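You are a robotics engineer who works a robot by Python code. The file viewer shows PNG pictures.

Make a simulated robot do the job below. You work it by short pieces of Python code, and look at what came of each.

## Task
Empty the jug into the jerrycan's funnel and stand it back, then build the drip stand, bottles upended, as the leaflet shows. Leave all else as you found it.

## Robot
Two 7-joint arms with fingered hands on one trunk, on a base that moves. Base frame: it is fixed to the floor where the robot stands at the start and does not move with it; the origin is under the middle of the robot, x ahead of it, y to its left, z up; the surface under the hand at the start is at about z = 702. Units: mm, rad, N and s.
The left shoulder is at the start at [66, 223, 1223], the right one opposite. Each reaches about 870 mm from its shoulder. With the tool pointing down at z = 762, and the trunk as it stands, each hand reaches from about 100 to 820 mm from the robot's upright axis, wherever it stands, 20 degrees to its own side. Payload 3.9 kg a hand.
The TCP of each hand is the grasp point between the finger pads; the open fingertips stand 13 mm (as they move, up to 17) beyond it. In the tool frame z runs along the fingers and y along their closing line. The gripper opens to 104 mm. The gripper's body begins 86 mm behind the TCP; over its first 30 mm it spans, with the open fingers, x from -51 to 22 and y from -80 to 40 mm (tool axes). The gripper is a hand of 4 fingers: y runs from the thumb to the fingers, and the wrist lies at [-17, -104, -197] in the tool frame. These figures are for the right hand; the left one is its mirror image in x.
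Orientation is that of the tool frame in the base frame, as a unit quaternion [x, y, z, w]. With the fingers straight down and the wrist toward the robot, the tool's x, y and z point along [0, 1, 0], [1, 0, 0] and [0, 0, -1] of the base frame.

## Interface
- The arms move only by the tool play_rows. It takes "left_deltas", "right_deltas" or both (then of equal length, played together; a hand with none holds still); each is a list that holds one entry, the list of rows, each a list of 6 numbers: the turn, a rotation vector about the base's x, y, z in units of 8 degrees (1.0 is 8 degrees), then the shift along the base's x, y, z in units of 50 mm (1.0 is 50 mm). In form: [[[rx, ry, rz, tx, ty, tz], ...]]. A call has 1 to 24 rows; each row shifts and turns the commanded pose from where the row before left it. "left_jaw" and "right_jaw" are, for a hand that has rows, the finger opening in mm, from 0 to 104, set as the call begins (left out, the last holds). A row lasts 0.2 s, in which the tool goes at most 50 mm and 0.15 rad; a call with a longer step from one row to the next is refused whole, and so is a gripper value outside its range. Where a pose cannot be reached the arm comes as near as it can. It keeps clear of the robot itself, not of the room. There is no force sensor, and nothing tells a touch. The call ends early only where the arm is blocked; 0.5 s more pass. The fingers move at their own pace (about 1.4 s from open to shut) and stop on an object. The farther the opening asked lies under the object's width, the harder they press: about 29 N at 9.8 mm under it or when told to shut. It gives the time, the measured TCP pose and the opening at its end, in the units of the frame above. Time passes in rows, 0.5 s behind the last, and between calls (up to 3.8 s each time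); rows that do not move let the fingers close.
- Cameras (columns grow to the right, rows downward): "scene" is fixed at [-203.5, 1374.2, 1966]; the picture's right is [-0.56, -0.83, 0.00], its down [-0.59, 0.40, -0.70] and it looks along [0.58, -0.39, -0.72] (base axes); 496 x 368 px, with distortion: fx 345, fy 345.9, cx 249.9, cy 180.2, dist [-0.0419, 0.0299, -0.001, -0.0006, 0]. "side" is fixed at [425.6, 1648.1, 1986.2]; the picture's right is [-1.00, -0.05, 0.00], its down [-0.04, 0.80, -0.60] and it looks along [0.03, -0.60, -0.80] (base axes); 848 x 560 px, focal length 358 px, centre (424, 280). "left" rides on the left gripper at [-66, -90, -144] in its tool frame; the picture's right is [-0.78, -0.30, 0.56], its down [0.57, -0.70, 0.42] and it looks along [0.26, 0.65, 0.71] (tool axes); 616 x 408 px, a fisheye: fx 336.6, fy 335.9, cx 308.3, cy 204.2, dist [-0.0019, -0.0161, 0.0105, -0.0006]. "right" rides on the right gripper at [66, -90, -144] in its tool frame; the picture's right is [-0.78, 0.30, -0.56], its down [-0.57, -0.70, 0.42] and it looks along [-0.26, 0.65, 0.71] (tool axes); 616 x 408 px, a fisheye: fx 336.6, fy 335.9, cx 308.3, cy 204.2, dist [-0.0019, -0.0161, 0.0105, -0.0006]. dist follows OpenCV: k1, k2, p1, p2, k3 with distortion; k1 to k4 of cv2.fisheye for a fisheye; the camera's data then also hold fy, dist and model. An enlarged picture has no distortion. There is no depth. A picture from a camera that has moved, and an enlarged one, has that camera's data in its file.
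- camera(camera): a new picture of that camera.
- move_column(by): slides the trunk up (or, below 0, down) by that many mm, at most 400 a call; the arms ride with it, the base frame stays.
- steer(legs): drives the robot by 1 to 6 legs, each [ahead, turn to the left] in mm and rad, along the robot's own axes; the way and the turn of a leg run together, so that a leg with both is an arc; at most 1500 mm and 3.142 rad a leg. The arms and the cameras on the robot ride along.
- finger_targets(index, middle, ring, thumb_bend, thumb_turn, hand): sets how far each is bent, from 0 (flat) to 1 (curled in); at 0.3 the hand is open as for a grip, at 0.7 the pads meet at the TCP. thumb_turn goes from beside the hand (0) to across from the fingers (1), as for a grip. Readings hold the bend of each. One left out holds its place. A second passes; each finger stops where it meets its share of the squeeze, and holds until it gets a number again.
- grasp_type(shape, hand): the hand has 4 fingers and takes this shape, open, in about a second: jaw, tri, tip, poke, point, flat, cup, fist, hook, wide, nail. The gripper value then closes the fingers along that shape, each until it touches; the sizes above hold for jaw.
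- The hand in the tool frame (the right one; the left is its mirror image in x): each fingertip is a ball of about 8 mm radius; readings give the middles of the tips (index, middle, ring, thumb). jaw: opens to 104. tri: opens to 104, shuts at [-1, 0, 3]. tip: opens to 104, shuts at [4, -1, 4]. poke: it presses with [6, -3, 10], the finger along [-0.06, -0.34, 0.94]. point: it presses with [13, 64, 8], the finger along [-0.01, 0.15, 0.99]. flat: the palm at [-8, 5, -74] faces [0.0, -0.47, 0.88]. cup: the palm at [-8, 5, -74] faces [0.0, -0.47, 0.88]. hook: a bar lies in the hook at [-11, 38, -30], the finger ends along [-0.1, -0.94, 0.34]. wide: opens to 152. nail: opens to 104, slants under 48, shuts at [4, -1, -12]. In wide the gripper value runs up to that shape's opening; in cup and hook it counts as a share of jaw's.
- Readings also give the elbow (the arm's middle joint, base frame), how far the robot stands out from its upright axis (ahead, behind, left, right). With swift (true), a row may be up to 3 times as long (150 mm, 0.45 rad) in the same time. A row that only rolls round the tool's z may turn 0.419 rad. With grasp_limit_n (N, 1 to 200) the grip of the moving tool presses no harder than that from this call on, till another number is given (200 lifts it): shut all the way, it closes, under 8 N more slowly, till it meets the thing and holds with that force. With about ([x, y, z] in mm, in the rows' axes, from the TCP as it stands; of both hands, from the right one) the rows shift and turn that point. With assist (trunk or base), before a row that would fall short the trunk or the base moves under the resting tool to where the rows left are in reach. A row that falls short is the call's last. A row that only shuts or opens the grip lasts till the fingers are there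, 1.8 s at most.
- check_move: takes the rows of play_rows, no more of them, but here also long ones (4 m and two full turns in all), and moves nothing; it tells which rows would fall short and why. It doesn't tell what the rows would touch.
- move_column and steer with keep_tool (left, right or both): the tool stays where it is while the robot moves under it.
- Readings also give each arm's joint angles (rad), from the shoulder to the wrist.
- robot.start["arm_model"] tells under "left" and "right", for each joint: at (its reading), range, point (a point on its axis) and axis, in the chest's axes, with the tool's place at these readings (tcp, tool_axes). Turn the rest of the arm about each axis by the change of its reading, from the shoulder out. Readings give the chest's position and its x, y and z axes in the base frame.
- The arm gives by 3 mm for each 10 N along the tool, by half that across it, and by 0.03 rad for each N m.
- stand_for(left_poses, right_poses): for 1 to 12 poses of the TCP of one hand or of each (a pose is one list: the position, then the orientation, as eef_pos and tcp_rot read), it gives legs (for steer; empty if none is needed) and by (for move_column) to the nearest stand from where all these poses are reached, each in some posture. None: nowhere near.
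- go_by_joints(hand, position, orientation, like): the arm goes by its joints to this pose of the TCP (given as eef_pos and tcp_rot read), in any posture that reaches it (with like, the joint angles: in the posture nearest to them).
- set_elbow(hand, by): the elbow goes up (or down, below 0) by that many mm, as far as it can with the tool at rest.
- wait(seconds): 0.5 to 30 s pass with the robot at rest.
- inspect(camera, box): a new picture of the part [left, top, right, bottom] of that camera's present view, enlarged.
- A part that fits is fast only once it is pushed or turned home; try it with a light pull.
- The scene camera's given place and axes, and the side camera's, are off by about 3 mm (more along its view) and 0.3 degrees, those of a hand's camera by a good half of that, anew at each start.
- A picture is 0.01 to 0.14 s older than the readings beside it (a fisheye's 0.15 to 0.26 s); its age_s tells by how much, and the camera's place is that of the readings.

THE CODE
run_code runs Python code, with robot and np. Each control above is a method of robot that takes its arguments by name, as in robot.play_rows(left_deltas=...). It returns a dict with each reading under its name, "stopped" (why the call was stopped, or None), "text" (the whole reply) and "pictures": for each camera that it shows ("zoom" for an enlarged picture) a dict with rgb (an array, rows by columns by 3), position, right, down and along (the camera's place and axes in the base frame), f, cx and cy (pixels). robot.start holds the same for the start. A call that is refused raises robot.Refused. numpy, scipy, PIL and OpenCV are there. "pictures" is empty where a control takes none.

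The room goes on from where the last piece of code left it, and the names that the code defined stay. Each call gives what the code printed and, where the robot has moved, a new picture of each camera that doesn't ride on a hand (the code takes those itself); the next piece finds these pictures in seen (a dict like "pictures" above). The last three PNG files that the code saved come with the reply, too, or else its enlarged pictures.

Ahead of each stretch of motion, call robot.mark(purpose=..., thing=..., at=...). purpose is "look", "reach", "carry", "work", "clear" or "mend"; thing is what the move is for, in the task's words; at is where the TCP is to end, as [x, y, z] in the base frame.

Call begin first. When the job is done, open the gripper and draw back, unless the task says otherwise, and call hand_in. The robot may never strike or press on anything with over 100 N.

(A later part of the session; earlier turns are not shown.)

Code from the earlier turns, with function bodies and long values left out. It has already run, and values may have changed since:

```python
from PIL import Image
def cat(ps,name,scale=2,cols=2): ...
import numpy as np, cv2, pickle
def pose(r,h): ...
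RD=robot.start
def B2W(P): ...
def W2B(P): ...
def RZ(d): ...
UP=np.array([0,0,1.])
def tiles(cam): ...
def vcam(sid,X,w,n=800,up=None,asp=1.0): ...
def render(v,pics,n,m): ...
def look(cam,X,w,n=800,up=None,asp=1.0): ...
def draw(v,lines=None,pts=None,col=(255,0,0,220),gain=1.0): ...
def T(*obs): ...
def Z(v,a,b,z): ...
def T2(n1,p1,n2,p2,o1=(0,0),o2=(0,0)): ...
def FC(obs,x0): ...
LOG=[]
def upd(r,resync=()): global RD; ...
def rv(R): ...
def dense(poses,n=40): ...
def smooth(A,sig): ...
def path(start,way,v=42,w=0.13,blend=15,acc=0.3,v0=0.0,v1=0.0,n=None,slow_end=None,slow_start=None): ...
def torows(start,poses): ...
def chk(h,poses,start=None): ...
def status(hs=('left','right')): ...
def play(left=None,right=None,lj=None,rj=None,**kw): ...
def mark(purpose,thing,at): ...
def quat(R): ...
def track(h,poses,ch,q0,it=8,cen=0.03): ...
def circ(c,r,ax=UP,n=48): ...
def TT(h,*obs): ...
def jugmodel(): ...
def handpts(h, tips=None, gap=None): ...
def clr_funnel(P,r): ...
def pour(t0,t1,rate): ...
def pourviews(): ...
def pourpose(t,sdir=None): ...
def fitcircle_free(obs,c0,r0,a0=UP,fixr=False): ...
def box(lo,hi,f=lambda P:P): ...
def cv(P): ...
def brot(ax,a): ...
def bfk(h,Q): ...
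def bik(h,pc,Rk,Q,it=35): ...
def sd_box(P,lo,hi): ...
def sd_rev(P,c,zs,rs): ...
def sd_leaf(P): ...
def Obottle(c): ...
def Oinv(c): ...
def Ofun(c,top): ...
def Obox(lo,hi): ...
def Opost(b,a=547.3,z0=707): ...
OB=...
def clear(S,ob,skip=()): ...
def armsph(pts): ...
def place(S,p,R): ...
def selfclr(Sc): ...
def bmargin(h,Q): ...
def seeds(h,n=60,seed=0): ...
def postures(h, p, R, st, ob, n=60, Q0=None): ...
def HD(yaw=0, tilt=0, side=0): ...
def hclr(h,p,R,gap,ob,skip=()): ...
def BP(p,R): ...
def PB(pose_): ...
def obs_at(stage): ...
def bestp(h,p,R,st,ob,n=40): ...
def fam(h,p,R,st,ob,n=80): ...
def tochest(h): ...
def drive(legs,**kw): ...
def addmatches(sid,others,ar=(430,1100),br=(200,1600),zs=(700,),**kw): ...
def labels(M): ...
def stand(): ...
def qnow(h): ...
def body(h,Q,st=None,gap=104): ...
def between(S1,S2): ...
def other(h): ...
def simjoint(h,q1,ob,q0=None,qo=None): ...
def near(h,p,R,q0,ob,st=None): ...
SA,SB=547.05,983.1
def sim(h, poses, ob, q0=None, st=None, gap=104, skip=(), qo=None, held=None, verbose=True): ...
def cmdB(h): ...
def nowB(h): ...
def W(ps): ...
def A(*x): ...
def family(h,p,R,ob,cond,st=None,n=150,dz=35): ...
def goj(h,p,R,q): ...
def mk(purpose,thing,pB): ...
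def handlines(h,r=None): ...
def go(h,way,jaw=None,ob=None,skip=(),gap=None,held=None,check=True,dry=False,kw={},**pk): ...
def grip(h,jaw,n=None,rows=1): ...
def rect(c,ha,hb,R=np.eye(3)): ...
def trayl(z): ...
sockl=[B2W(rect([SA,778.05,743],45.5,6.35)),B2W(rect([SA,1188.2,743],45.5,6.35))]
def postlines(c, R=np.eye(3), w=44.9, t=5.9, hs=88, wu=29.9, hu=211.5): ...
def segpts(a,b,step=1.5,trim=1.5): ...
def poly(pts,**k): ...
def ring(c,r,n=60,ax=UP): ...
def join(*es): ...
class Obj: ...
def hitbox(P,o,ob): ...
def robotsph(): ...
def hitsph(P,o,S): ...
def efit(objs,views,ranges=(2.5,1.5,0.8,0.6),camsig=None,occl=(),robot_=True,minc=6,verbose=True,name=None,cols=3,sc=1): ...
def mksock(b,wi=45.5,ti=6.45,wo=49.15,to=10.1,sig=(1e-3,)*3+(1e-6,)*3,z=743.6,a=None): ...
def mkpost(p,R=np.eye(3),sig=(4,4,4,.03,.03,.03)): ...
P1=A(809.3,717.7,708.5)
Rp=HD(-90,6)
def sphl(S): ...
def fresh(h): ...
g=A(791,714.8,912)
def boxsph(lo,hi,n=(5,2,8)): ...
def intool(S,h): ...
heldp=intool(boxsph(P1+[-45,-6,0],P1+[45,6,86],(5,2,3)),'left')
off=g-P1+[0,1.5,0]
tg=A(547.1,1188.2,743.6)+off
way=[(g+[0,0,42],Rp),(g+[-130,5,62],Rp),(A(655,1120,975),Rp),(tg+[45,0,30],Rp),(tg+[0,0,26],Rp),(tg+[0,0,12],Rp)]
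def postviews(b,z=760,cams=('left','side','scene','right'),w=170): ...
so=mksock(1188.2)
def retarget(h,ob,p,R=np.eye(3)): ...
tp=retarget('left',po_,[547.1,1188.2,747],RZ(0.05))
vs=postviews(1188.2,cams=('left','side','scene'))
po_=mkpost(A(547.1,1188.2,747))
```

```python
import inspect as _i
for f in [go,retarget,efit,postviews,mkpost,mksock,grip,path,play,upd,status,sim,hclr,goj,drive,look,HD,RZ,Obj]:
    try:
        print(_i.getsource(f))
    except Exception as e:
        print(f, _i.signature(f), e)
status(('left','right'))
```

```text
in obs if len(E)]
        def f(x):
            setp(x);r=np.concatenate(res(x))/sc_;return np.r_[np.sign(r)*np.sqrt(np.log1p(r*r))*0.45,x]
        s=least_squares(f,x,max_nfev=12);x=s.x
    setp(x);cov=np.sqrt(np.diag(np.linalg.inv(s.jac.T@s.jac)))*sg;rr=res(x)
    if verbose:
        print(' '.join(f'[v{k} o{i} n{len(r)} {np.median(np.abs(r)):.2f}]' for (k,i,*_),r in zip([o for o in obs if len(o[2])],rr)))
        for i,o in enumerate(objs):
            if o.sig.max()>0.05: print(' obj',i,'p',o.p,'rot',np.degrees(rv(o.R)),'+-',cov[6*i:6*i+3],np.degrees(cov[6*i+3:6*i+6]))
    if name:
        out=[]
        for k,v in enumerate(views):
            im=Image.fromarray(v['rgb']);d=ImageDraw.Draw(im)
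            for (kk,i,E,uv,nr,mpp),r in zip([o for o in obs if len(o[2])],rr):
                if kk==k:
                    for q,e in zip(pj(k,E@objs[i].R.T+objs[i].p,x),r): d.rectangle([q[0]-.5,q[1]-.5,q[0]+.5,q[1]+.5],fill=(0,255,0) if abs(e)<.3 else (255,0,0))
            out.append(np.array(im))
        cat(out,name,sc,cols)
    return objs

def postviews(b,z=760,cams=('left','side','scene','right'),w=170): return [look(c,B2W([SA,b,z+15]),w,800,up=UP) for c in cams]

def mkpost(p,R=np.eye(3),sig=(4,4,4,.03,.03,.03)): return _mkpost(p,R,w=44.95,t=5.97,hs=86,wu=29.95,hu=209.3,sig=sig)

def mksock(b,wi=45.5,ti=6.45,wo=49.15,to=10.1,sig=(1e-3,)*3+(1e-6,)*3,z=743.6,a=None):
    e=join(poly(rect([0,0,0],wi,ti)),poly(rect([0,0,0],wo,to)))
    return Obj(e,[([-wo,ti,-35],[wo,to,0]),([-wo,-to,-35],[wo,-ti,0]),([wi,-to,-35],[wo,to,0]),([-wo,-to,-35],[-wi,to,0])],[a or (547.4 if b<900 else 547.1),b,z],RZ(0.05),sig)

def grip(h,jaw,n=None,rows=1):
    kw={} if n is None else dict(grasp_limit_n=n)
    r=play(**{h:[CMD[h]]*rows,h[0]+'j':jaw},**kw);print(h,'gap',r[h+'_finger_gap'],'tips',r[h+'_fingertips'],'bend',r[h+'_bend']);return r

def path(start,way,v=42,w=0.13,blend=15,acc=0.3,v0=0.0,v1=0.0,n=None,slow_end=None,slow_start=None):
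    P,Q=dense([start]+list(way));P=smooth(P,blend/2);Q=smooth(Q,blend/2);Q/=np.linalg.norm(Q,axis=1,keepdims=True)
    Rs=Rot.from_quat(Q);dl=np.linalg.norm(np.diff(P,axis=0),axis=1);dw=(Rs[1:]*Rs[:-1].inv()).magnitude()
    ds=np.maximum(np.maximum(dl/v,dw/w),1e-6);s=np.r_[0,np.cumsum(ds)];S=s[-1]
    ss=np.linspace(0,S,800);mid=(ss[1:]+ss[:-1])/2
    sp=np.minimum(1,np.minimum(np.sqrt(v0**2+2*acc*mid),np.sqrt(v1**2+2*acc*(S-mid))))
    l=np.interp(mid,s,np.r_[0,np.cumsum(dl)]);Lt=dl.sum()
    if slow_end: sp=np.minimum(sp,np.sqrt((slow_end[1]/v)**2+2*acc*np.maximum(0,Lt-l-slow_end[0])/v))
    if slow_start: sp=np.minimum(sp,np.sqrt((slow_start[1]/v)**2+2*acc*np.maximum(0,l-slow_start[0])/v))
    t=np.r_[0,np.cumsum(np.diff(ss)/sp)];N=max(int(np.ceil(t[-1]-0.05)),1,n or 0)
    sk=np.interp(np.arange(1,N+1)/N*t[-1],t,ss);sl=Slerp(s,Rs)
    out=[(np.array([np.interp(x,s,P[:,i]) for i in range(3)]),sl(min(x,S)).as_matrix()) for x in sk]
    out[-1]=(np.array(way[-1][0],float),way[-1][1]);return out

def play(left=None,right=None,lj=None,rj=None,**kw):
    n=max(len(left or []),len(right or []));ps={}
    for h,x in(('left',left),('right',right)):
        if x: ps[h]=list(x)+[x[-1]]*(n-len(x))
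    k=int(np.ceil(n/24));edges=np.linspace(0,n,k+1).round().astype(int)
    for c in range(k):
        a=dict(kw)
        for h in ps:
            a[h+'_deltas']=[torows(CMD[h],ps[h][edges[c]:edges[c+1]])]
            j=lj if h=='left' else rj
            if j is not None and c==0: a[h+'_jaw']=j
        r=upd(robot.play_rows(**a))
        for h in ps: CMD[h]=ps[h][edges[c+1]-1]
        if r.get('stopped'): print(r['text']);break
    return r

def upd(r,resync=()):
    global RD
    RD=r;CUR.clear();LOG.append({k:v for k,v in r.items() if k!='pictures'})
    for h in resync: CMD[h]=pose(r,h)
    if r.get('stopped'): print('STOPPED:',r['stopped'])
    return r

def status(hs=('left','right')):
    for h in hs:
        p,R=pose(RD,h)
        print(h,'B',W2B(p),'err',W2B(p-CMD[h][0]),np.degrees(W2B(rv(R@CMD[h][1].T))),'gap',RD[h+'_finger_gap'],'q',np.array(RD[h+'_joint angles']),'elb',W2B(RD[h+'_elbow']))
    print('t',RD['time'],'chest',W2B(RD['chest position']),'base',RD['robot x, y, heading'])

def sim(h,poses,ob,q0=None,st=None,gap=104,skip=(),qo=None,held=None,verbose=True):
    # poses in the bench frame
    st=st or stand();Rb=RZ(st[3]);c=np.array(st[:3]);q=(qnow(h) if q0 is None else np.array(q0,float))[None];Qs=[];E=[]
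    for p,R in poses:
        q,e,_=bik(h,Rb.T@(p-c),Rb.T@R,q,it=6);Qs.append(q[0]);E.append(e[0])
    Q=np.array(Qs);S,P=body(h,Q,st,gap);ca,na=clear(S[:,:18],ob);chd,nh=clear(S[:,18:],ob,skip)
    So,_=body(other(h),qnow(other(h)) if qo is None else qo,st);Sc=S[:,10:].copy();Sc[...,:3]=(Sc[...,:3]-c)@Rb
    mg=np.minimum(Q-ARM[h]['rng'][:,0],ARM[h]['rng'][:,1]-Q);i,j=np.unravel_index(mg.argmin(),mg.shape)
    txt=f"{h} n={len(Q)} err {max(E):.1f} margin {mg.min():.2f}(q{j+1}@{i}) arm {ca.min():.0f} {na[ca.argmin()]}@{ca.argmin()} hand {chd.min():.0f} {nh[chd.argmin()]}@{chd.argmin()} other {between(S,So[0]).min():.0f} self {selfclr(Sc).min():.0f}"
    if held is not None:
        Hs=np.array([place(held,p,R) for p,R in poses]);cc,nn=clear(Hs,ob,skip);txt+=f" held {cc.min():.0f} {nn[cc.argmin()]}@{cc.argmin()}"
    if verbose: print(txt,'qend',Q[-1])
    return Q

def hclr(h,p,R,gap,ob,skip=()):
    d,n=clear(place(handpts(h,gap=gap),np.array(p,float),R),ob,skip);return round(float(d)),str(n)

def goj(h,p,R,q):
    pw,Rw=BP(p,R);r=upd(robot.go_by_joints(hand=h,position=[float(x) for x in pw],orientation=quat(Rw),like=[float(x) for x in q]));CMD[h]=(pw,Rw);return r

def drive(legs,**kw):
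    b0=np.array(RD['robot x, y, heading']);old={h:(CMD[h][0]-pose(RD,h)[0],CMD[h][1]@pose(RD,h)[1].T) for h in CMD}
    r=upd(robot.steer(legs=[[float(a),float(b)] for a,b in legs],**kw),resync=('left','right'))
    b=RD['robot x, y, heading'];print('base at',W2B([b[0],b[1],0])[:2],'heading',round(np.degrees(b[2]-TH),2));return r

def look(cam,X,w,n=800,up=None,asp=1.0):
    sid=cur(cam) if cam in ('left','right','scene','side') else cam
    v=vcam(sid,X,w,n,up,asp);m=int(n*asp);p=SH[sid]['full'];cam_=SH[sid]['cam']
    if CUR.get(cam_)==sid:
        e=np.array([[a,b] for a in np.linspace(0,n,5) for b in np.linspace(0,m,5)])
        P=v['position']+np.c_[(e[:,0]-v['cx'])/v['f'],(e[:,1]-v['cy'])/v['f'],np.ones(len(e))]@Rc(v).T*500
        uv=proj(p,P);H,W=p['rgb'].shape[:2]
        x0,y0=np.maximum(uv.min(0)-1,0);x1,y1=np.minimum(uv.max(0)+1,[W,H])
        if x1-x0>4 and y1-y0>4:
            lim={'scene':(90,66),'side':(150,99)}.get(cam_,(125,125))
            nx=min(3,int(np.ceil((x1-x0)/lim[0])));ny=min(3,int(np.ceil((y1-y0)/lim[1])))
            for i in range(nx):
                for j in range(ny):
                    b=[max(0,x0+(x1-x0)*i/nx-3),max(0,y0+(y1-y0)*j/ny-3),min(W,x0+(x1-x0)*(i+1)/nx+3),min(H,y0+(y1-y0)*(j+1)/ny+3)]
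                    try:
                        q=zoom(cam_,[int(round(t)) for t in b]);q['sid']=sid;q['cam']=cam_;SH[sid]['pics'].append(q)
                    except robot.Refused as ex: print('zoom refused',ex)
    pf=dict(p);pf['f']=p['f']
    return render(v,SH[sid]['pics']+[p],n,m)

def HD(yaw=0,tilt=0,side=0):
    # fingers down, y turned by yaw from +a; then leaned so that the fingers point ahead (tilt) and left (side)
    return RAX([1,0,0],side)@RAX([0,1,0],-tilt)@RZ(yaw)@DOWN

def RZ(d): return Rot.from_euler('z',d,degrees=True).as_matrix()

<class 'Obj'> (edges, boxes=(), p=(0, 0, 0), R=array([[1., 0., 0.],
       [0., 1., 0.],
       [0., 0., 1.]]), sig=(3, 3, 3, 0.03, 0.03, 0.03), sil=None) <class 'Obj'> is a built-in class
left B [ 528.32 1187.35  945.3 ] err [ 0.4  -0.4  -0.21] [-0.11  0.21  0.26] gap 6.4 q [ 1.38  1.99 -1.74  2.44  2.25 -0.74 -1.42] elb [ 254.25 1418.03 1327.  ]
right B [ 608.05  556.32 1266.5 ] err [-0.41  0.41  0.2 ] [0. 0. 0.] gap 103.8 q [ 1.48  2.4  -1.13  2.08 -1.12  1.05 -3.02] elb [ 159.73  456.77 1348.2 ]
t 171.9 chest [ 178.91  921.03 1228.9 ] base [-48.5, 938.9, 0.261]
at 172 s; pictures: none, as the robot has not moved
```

```python
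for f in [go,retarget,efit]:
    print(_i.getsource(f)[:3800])
print(po_.p, np.degrees(rv(po_.R)))
```

```text
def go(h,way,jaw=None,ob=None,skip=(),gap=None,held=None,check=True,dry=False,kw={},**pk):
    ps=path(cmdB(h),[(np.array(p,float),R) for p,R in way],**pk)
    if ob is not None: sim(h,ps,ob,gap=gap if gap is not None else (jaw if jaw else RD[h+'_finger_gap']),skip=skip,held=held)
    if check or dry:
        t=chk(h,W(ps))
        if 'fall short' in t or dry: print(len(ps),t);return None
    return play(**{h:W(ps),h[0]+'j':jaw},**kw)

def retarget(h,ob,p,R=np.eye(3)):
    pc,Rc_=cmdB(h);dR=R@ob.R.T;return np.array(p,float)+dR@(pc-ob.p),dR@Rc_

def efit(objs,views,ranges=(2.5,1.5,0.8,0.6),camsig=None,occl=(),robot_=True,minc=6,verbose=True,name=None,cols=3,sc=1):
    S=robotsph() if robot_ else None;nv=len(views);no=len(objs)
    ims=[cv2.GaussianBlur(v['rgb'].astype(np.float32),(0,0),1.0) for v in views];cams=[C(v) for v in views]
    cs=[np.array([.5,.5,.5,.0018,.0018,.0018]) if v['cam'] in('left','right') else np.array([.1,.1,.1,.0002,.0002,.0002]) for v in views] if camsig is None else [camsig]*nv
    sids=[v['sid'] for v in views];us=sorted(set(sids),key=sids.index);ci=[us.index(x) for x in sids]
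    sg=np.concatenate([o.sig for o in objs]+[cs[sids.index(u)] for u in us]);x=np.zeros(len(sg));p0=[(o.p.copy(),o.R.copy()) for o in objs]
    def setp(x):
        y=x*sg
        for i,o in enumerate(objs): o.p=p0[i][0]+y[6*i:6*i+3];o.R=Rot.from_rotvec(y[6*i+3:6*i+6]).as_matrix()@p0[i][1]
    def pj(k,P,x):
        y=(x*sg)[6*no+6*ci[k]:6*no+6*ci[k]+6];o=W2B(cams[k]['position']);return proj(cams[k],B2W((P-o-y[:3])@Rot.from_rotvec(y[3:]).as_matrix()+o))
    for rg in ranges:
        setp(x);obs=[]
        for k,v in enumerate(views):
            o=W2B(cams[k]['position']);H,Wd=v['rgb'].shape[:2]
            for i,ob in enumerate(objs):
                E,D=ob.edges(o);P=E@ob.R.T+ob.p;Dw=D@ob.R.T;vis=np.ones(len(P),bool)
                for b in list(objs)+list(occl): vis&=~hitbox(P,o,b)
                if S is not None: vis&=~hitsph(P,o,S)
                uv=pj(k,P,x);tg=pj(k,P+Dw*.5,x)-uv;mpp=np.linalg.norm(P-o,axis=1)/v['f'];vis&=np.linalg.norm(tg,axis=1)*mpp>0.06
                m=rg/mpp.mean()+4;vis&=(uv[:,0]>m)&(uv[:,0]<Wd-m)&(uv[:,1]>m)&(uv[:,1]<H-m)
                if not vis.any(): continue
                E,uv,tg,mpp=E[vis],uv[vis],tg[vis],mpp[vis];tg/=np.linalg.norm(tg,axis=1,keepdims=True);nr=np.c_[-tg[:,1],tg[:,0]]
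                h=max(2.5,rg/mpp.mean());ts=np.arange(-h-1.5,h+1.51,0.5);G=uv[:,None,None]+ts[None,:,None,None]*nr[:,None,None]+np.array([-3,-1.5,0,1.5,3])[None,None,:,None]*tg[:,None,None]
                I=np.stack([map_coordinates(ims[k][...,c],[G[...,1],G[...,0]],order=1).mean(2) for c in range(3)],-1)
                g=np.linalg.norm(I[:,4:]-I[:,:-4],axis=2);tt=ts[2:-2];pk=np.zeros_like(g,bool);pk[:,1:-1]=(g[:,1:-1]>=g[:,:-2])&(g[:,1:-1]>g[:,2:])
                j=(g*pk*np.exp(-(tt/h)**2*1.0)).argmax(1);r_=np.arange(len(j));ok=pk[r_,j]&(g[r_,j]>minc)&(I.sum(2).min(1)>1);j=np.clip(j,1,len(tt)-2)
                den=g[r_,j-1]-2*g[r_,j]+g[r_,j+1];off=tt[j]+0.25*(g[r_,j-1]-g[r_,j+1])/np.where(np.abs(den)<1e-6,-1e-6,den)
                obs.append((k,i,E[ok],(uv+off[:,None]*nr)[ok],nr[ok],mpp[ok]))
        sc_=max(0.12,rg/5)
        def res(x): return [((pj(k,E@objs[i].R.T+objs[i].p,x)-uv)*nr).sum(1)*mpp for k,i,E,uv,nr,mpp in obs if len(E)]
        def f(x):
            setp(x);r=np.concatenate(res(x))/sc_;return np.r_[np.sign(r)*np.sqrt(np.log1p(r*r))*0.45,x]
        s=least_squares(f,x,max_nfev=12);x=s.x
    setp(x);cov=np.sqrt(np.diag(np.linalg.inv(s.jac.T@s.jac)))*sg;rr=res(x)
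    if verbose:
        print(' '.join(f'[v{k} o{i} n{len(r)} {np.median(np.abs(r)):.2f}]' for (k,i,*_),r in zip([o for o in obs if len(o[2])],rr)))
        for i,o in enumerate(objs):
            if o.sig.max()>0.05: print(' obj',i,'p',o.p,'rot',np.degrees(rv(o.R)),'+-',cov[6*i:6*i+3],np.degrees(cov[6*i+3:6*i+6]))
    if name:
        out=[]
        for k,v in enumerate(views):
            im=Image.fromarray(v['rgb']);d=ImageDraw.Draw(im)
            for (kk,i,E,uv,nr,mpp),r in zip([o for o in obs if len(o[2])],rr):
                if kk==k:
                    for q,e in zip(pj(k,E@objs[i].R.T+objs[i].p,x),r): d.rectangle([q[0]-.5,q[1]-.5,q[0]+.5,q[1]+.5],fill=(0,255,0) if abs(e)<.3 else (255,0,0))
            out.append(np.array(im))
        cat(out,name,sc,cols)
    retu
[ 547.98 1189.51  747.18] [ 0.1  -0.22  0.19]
at 172 s; pictures: none, as the robot has not moved
```

```python
tg=retarget('left',po_,[547.1,1188.2,744.8],RZ(0.05))
mk('carry','post',tg[0]-[0,0,37])
r=go('left',[tg],v=5,w=0.015,blend=0)
status(('left',))
po_.p=np.array([547.1,1188.2,744.8]);po_.R=RZ(0.05)
vs=postviews(1188.2,cams=('left','side','scene'))
efit([po_,mksock(1188.2)],vs,ranges=(2,1.2,.8,.6),name='fit.png',sc=0.8)
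```

```text
left B [ 529.42 1187.19  942.5 ] err [ 1.63  0.36 -0.71] [-0.08  0.12 -0.17] gap 6.4 q [ 1.38  1.98 -1.75  2.44  2.24 -0.74 -1.43] elb [ 259.03 1419.83 1324.6 ]
t 173.2 chest [ 179.04  921.11 1228.9 ] base [-48.5, 938.9, 0.261]
[v0 o0 n315 0.10] [v0 o1 n141 0.08] [v1 o0 n323 0.06] [v1 o1 n135 0.20] [v2 o0 n287 0.09] [v2 o1 n145 0.11]
 obj 0 p [ 548.37 1187.79  744.24] rot [ 0.08 -0.12 -0.29] +- [0.07 0.06 0.25] [0.02 0.02 0.04]
at 173 s; pictures: scene, side, fit.png
```

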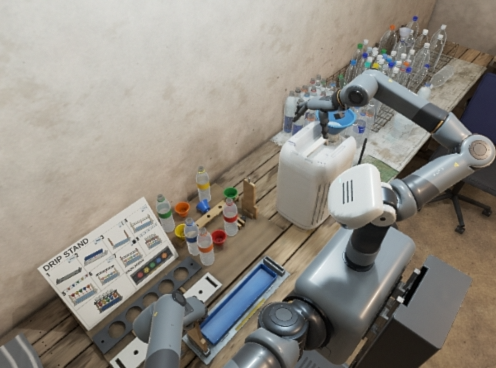

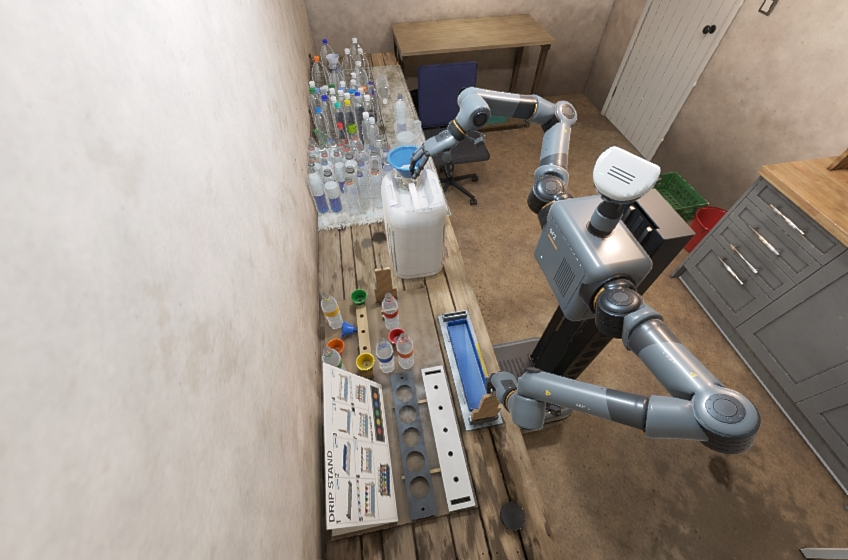

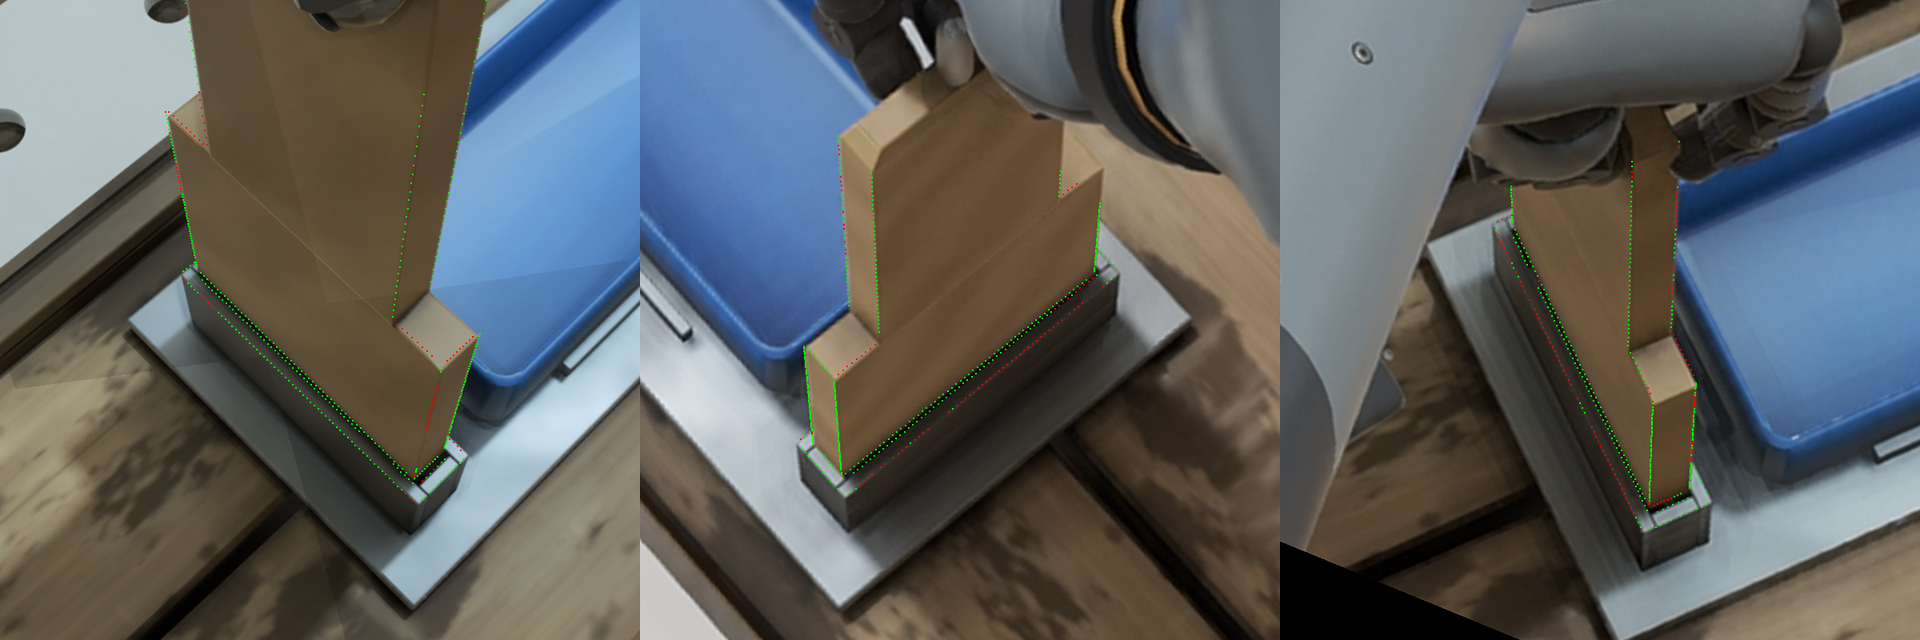

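```python
p,R=retarget('left',po_,[547.1,1188.2,744.2],RZ(0.0))
ps=[(p,R),(p,R),(p-[0,0,1.5],R),(p-[0,0,3.2],R),(p-[0,0,5],R)]
r=play(left=W(ps))
status(('left',))
po_.p=np.array([547.1,1188.2,740]);po_.R=RZ(0.05)
vs=postviews(1188.2,cams=('left','side','scene'))
efit([po_,mksock(1188.2)],vs,ranges=(3,2,1.2,.8,.6),name='fit.png',sc=0.8)
```

```text
left B [ 526.31 1187.96  938.  ] err [-0.64  0.56 -0.22] [ 0.08 -0.01  0.11] gap 6.4 q [ 1.36  1.98 -1.75  2.44  2.23 -0.72 -1.43] elb [ 260.99 1419.45 1325.7 ]
t 174.6 chest [ 179.04  921.11 1228.9 ] base [-48.5, 938.9, 0.261]
[v0 o0 n276 0.11] [v0 o1 n131 0.19] [v1 o0 n273 0.06] [v1 o1 n143 0.20] [v2 o0 n210 0.17] [v2 o1 n114 0.12]
 obj 0 p [ 546.84 1187.94  735.93] rot [-0.13 -0.26  0.58] +- [0.07 0.06 0.23] [0.02 0.03 0.04]
at 175 s; pictures: scene, side, fit.png
```

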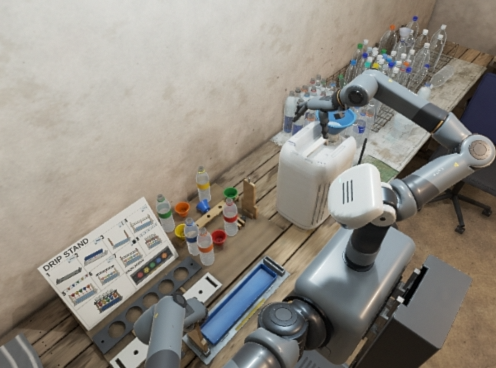

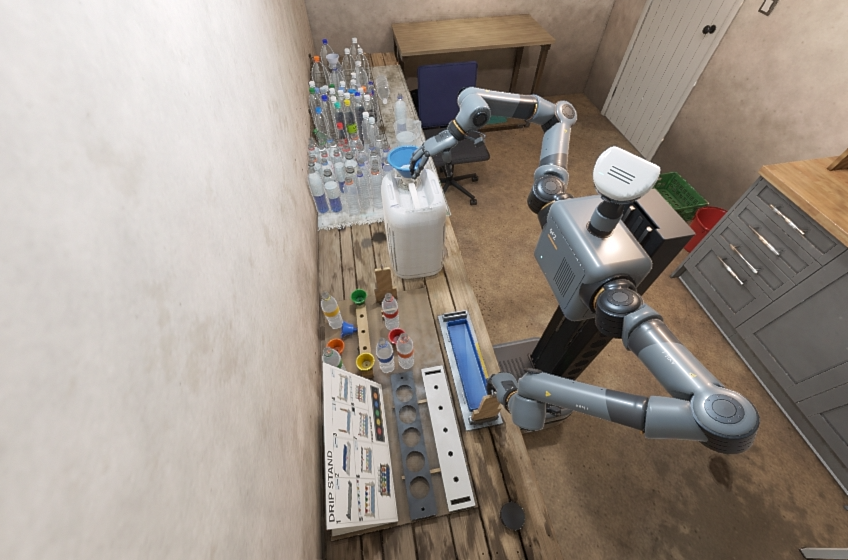

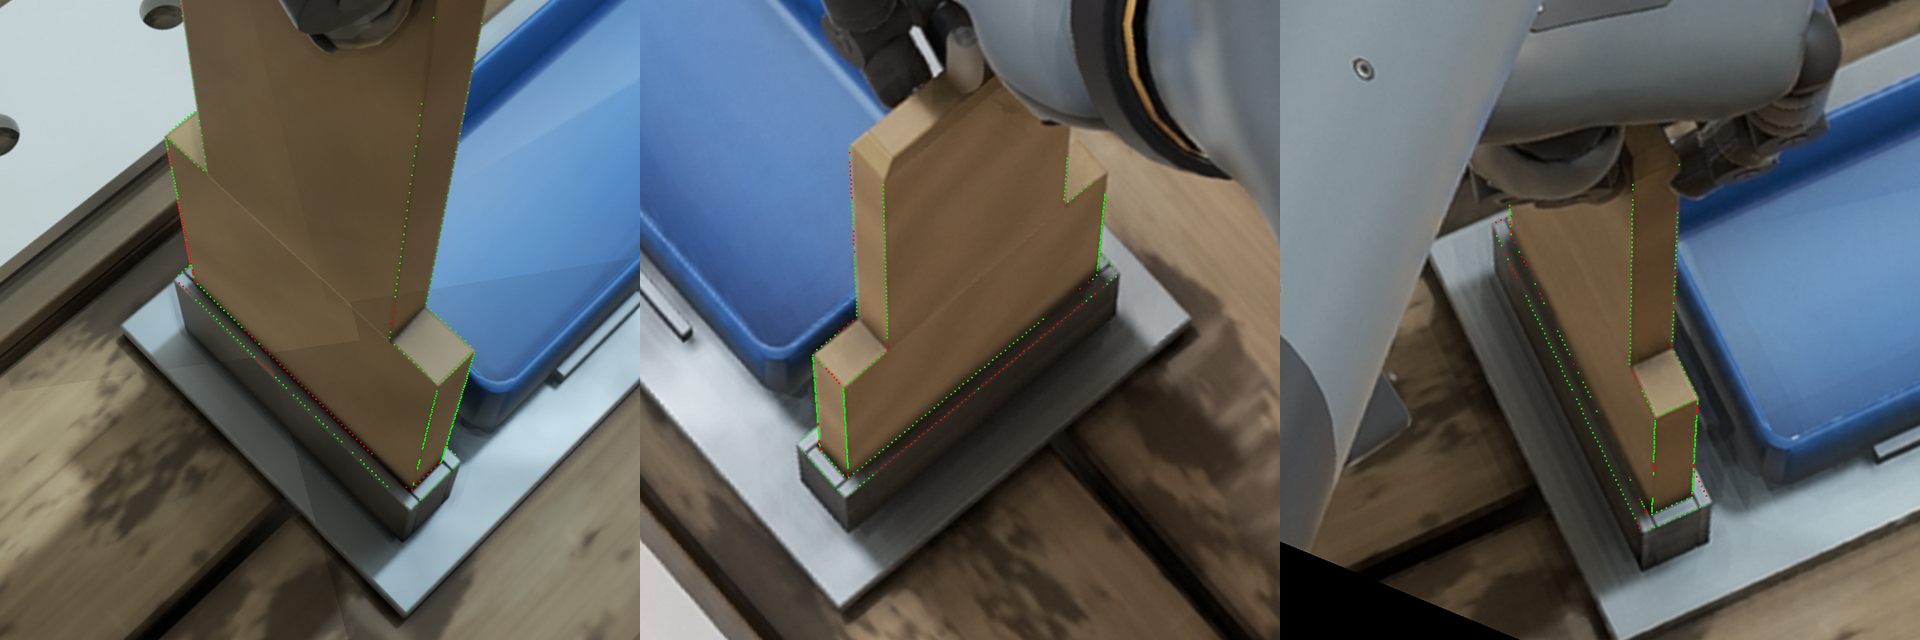

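```python
p,R=cmdB('left')
mk('work','post into its socket',p-[0,0,31])
r=go('left',[(p+[0.4,0,-27],R)],v=6,blend=0)
status(('left',))
po_.p=np.array([547.1,1188.2,711]);po_.R=RZ(0.05)
vs=postviews(1188.2,cams=('left','side','scene'))
efit([po_,mksock(1188.2)],vs,ranges=(4,3,2,1.2,.8,.6),name='fit.png',sc=0.8)
```

```text
left B [ 528.2  1187.28  911.4 ] err [ 0.85 -0.11  0.18] [-0.02  0.12  0.11] gap 6.4 q [ 1.32  1.91 -1.78  2.4   2.21 -0.66 -1.45] elb [ 278.26 1420.52 1319.7 ]
t 176.4 chest [ 179.04  921.11 1228.9 ] base [-48.5, 938.9, 0.261]
[v0 o0 n238 0.09] [v0 o1 n144 0.18] [v1 o0 n197 0.08] [v1 o1 n148 0.21] [v2 o0 n162 0.12] [v2 o1 n112 0.09]
 obj 0 p [ 546.76 1187.87  709.14] rot [-0.21  0.04  0.55] +- [0.08 0.08 0.24] [0.03 0.03 0.06]
at 176 s; pictures: scene, side, fit.png
```

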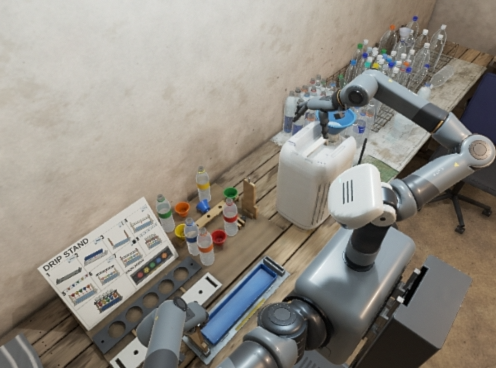

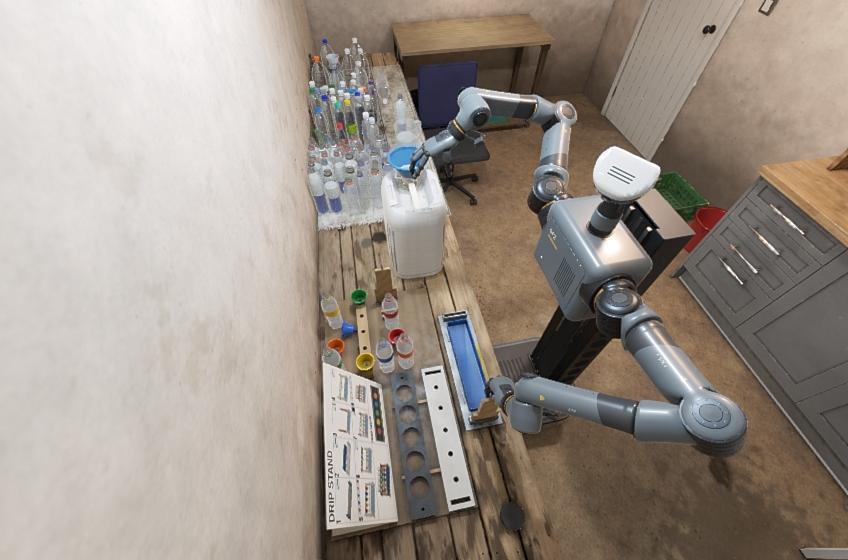

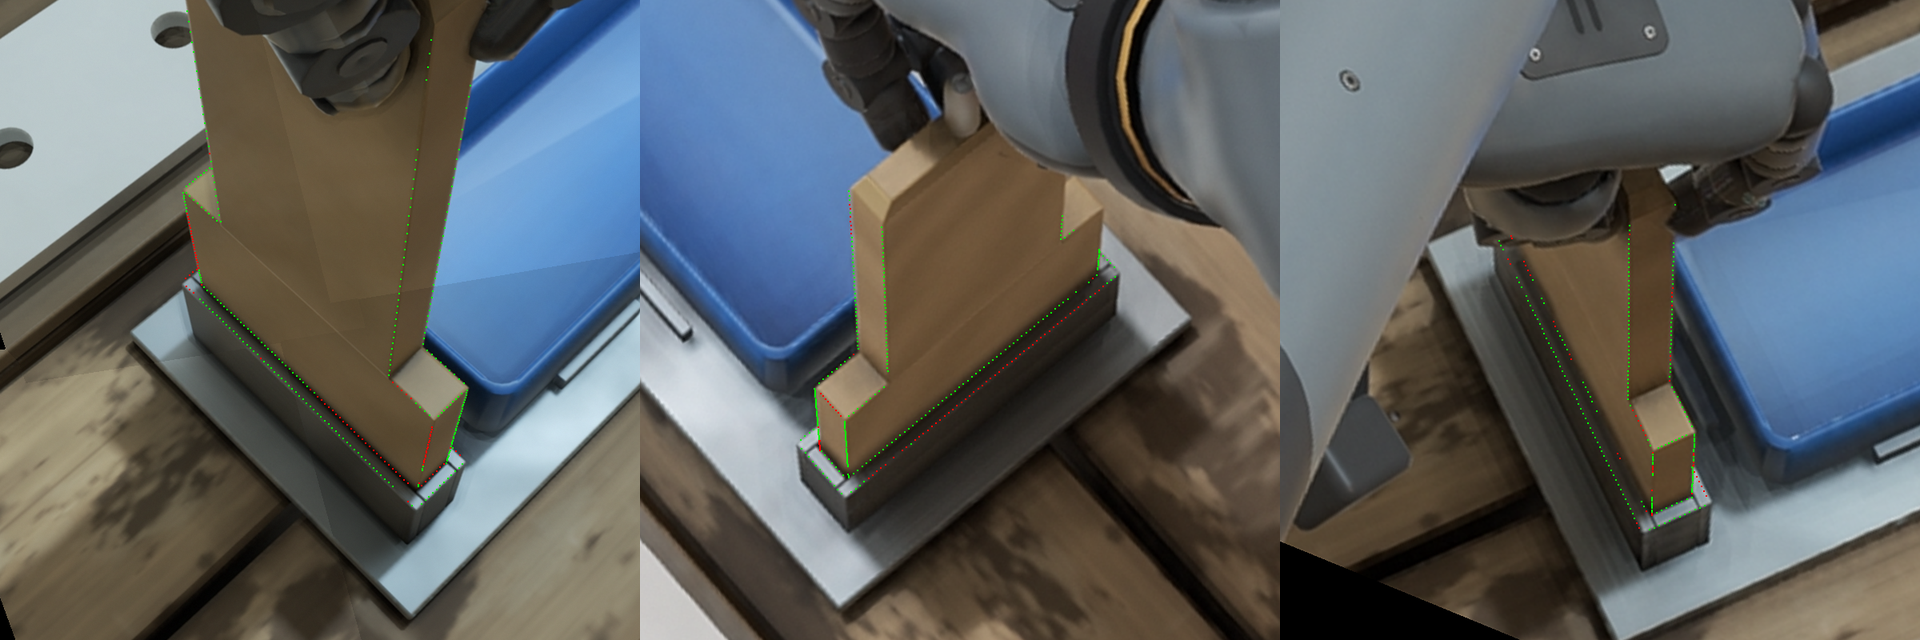

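```python
p,R=cmdB('left');pz=p.copy()
r=play(left=W([(p-[0,0,d],R) for d in (2,4,6,8,8)]))
status(('left',));print(r['left_fingertips'])
vs=postviews(1188.2,cams=('left','side','scene'))
efit([po_,mksock(1188.2)],vs,ranges=(4,3,2,1.2,.8,.6),name='fit.png',sc=0.8)
```

```text
left B [ 528.71 1186.02  908.1 ] err [ 1.36 -1.37  4.88] [ 0.24 -0.5   0.14] gap 6.8 q [ 1.31  1.91 -1.78  2.4   2.2  -0.64 -1.46] elb [ 276.66 1421.12 1316.5 ]
t 177.5 chest [ 177.87  920.16 1228.9 ] base [-48.5, 938.9, 0.261]
[[-8.3, 9.9, 3.2], [11.2, 8.8, 3.0], [28.7, 9.7, -0.2], [0.1, -12.3, 2.4]]
[v0 o0 n232 0.12] [v0 o1 n146 0.06] [v1 o0 n203 0.07] [v1 o1 n143 0.20] [v2 o0 n152 0.14] [v2 o1 n106 0.06]
 obj 0 p [ 546.73 1187.84  708.26] rot [0.04 0.04 0.51] +- [0.08 0.08 0.24] [0.03 0.03 0.06]
at 178 s; pictures: scene, side, fit.png
```

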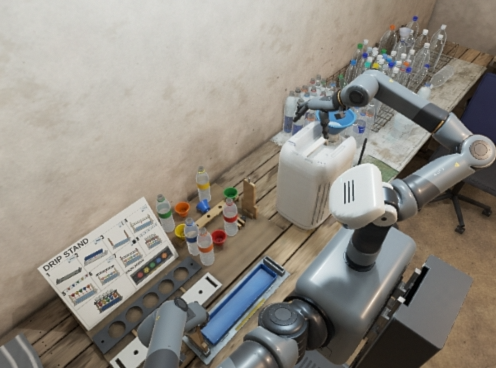

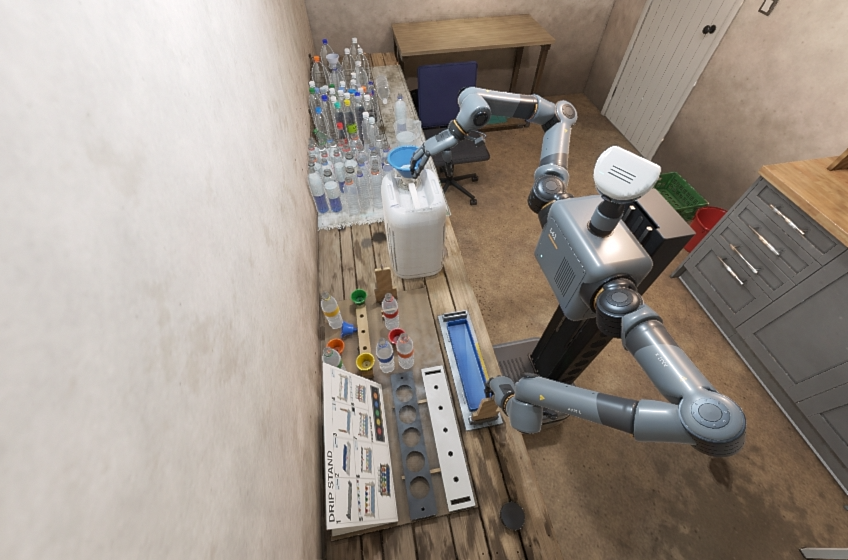

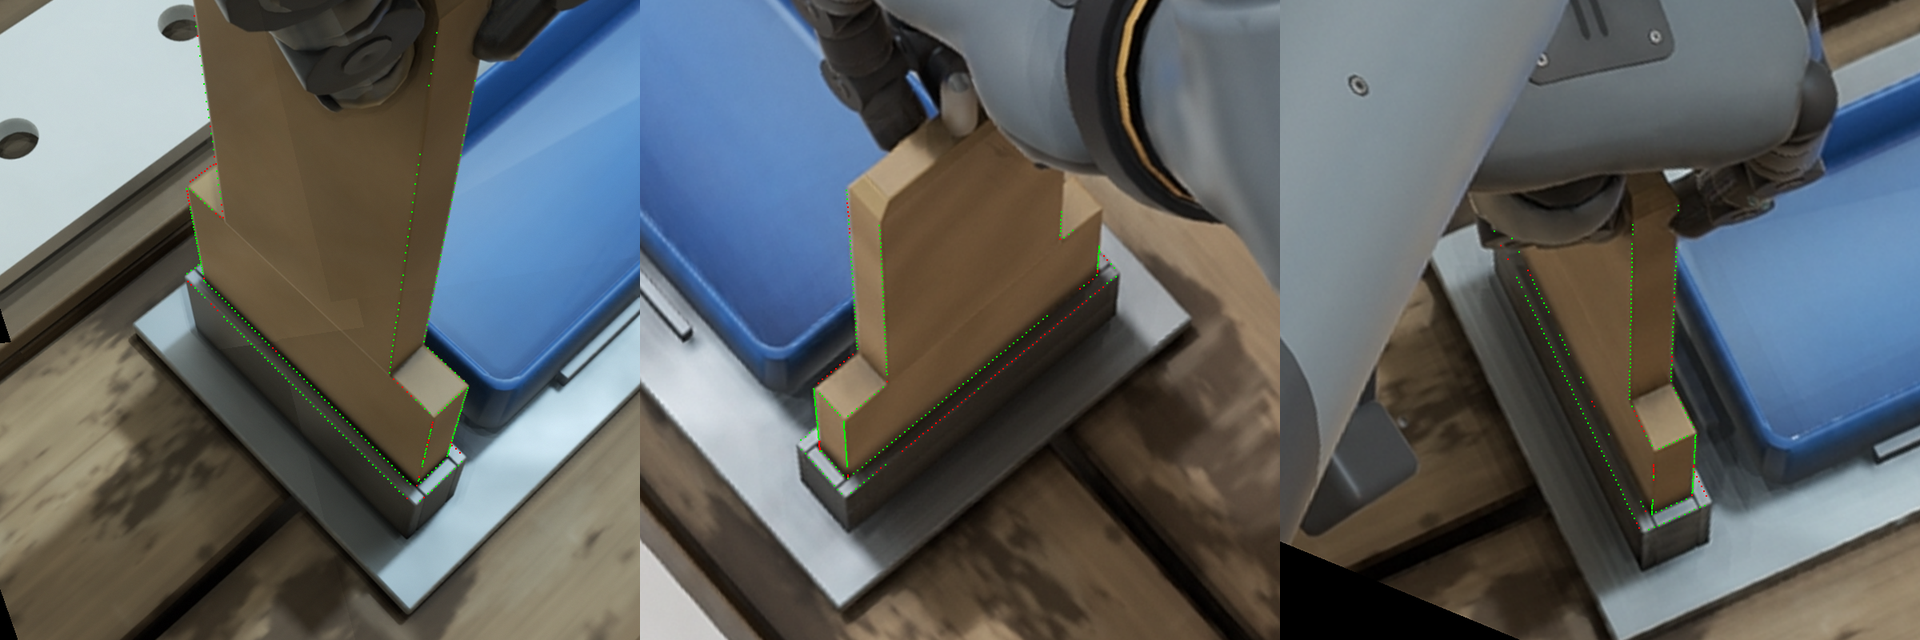

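```python
p,R=cmdB('left')
r=play(left=W([(pz+[0,0,d],R) for d in (-4,-1,1.5,2.5)]))
status(('left',));print(r['left_fingertips'])
vs=postviews(1188.2,cams=('left','side','scene'))
so_=mksock(1188.2,sig=(.3,.3,2,.003,.003,.003))
efit([po_,so_],vs,ranges=(4,3,2,1.2,.8,.6),name='fit.png',sc=0.8)
v=look('scene',B2W([950,1215,840]),520,1400,up=UP,asp=.8);Image.fromarray(v['rgb']).save('leaf.png')
```

```text
left B [ 529.78 1186.99  912.9 ] err [ 2.43 -0.4  -0.82] [ 0.08 -0.01  0.11] gap 6.7 q [ 1.31  1.91 -1.77  2.4   2.21 -0.66 -1.45] elb [ 276.78 1421.6  1319.  ]
t 178.5 chest [ 179.69  920.43 1228.8 ] base [-48.5, 938.9, 0.261]
[[-8.3, 9.9, 3.2], [11.2, 8.8, 3.0], [28.7, 9.7, -0.2], [0.1, -12.3, 2.4]]
[v0 o0 n240 0.11] [v0 o1 n147 0.05] [v1 o0 n198 0.09] [v1 o1 n144 0.19] [v2 o0 n165 0.18] [v2 o1 n106 0.08]
 obj 0 p [ 546.73 1187.95  709.92] rot [-0.02  0.21  0.53] +- [0.18 0.19 0.44] [0.03 0.03 0.06]
 obj 1 p [ 547.2  1188.29  742.98] rot [0.   0.04 0.12] +- [0.17 0.17 0.51] [0.17 0.16 0.06]
at 179 s; pictures: scene, side, fit.png, leaf.png
```

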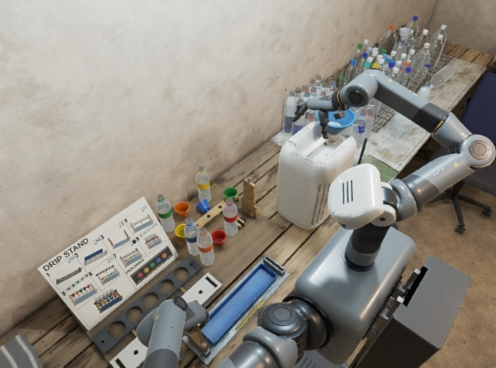

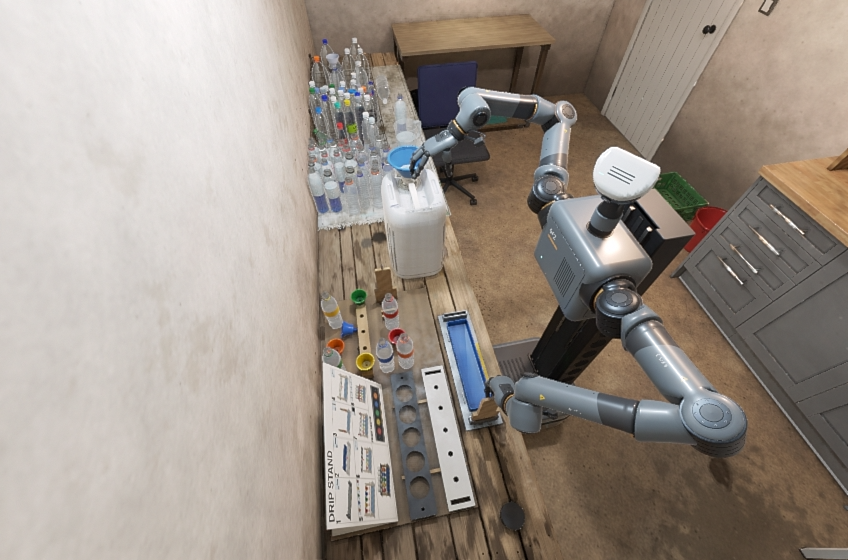

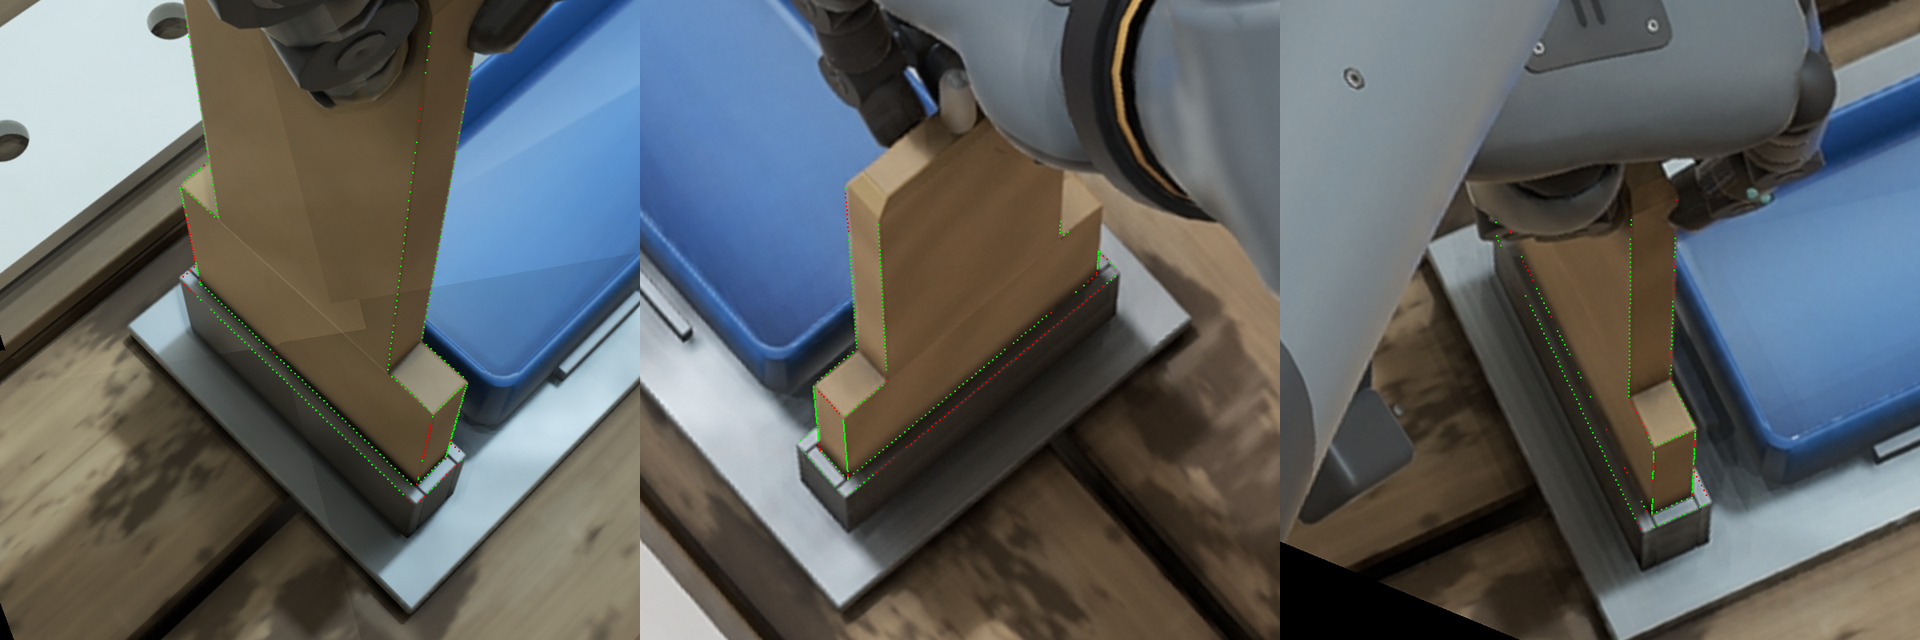

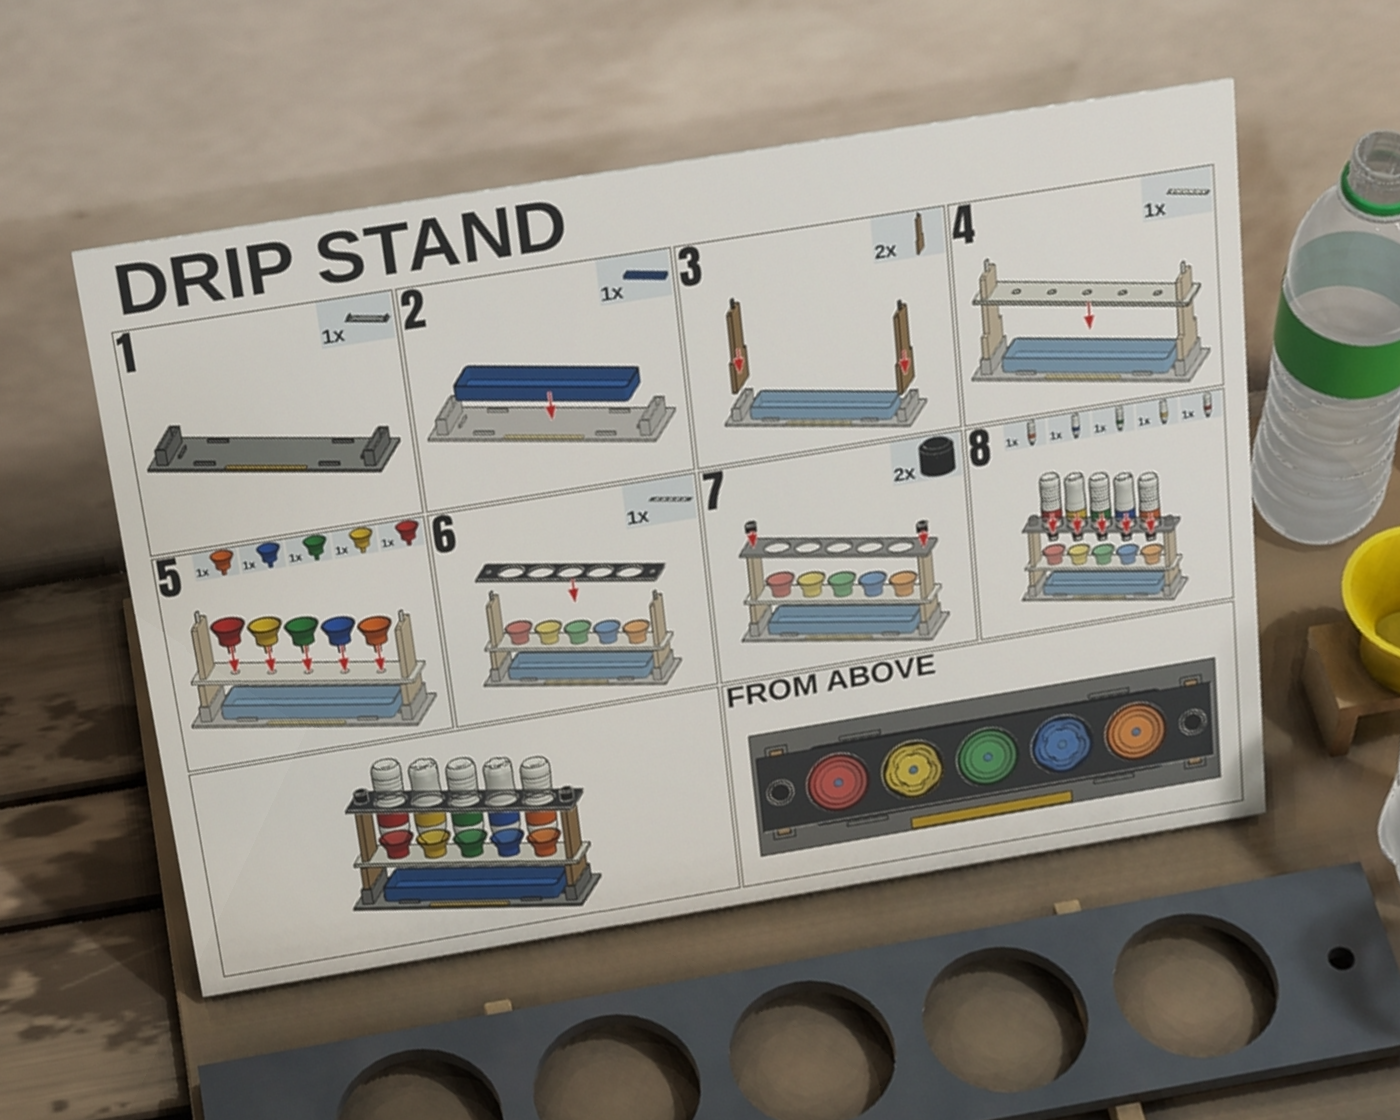

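```python
for r_ in LOG[-14:]:
    print(r_['time'],W2B(pose(r_,'left')[0]),r_['left_finger_gap'])
p2_=mkpost([809.4,638.0,708.5],sig=(2,2,3,.01,.01,.02))
vs=[look(c,B2W([809.4,638,800]),260,900,up=UP) for c in ('side','scene','right')]
efit([p2_],vs,ranges=(3,2,1.2,.8,.6),name='fit.png',sc=0.7)
```

```text
153.9 [547.55 979.38 753.  ] 81.3
155.4 [547.82 978.39 741.3 ] 81.2
156.6 [547.99 978.24 741.3 ] 96.1
157.7 [546.39 978.85 786.2 ] 96.1
161.9 [794.8  719.93 954.1 ] 21.7
164.0 [791.63 713.4  910.5 ] 19.3
165.2 [791.87 713.54 910.6 ] 8.4
170.0 [ 529.68 1186.6   961.4 ] 6.4
171.9 [ 528.32 1187.35  945.3 ] 6.4
173.2 [ 529.42 1187.19  942.5 ] 6.4
174.6 [ 526.31 1187.96  938.  ] 6.4
176.4 [ 528.2  1187.28  911.4 ] 6.4
177.5 [ 528.71 1186.02  908.1 ] 6.8
178.5 [ 529.78 1186.99  912.9 ] 6.7
[v0 o0 n278 0.06] [v1 o0 n340 0.12] [v2 o0 n323 0.08]
 obj 0 p [809.68 637.62 707.54] rot [0.05 0.04 0.04] +- [0.26 0.35 0.45] [0.03 0.02 0.04]
at 179 s; pictures: fit.png
```

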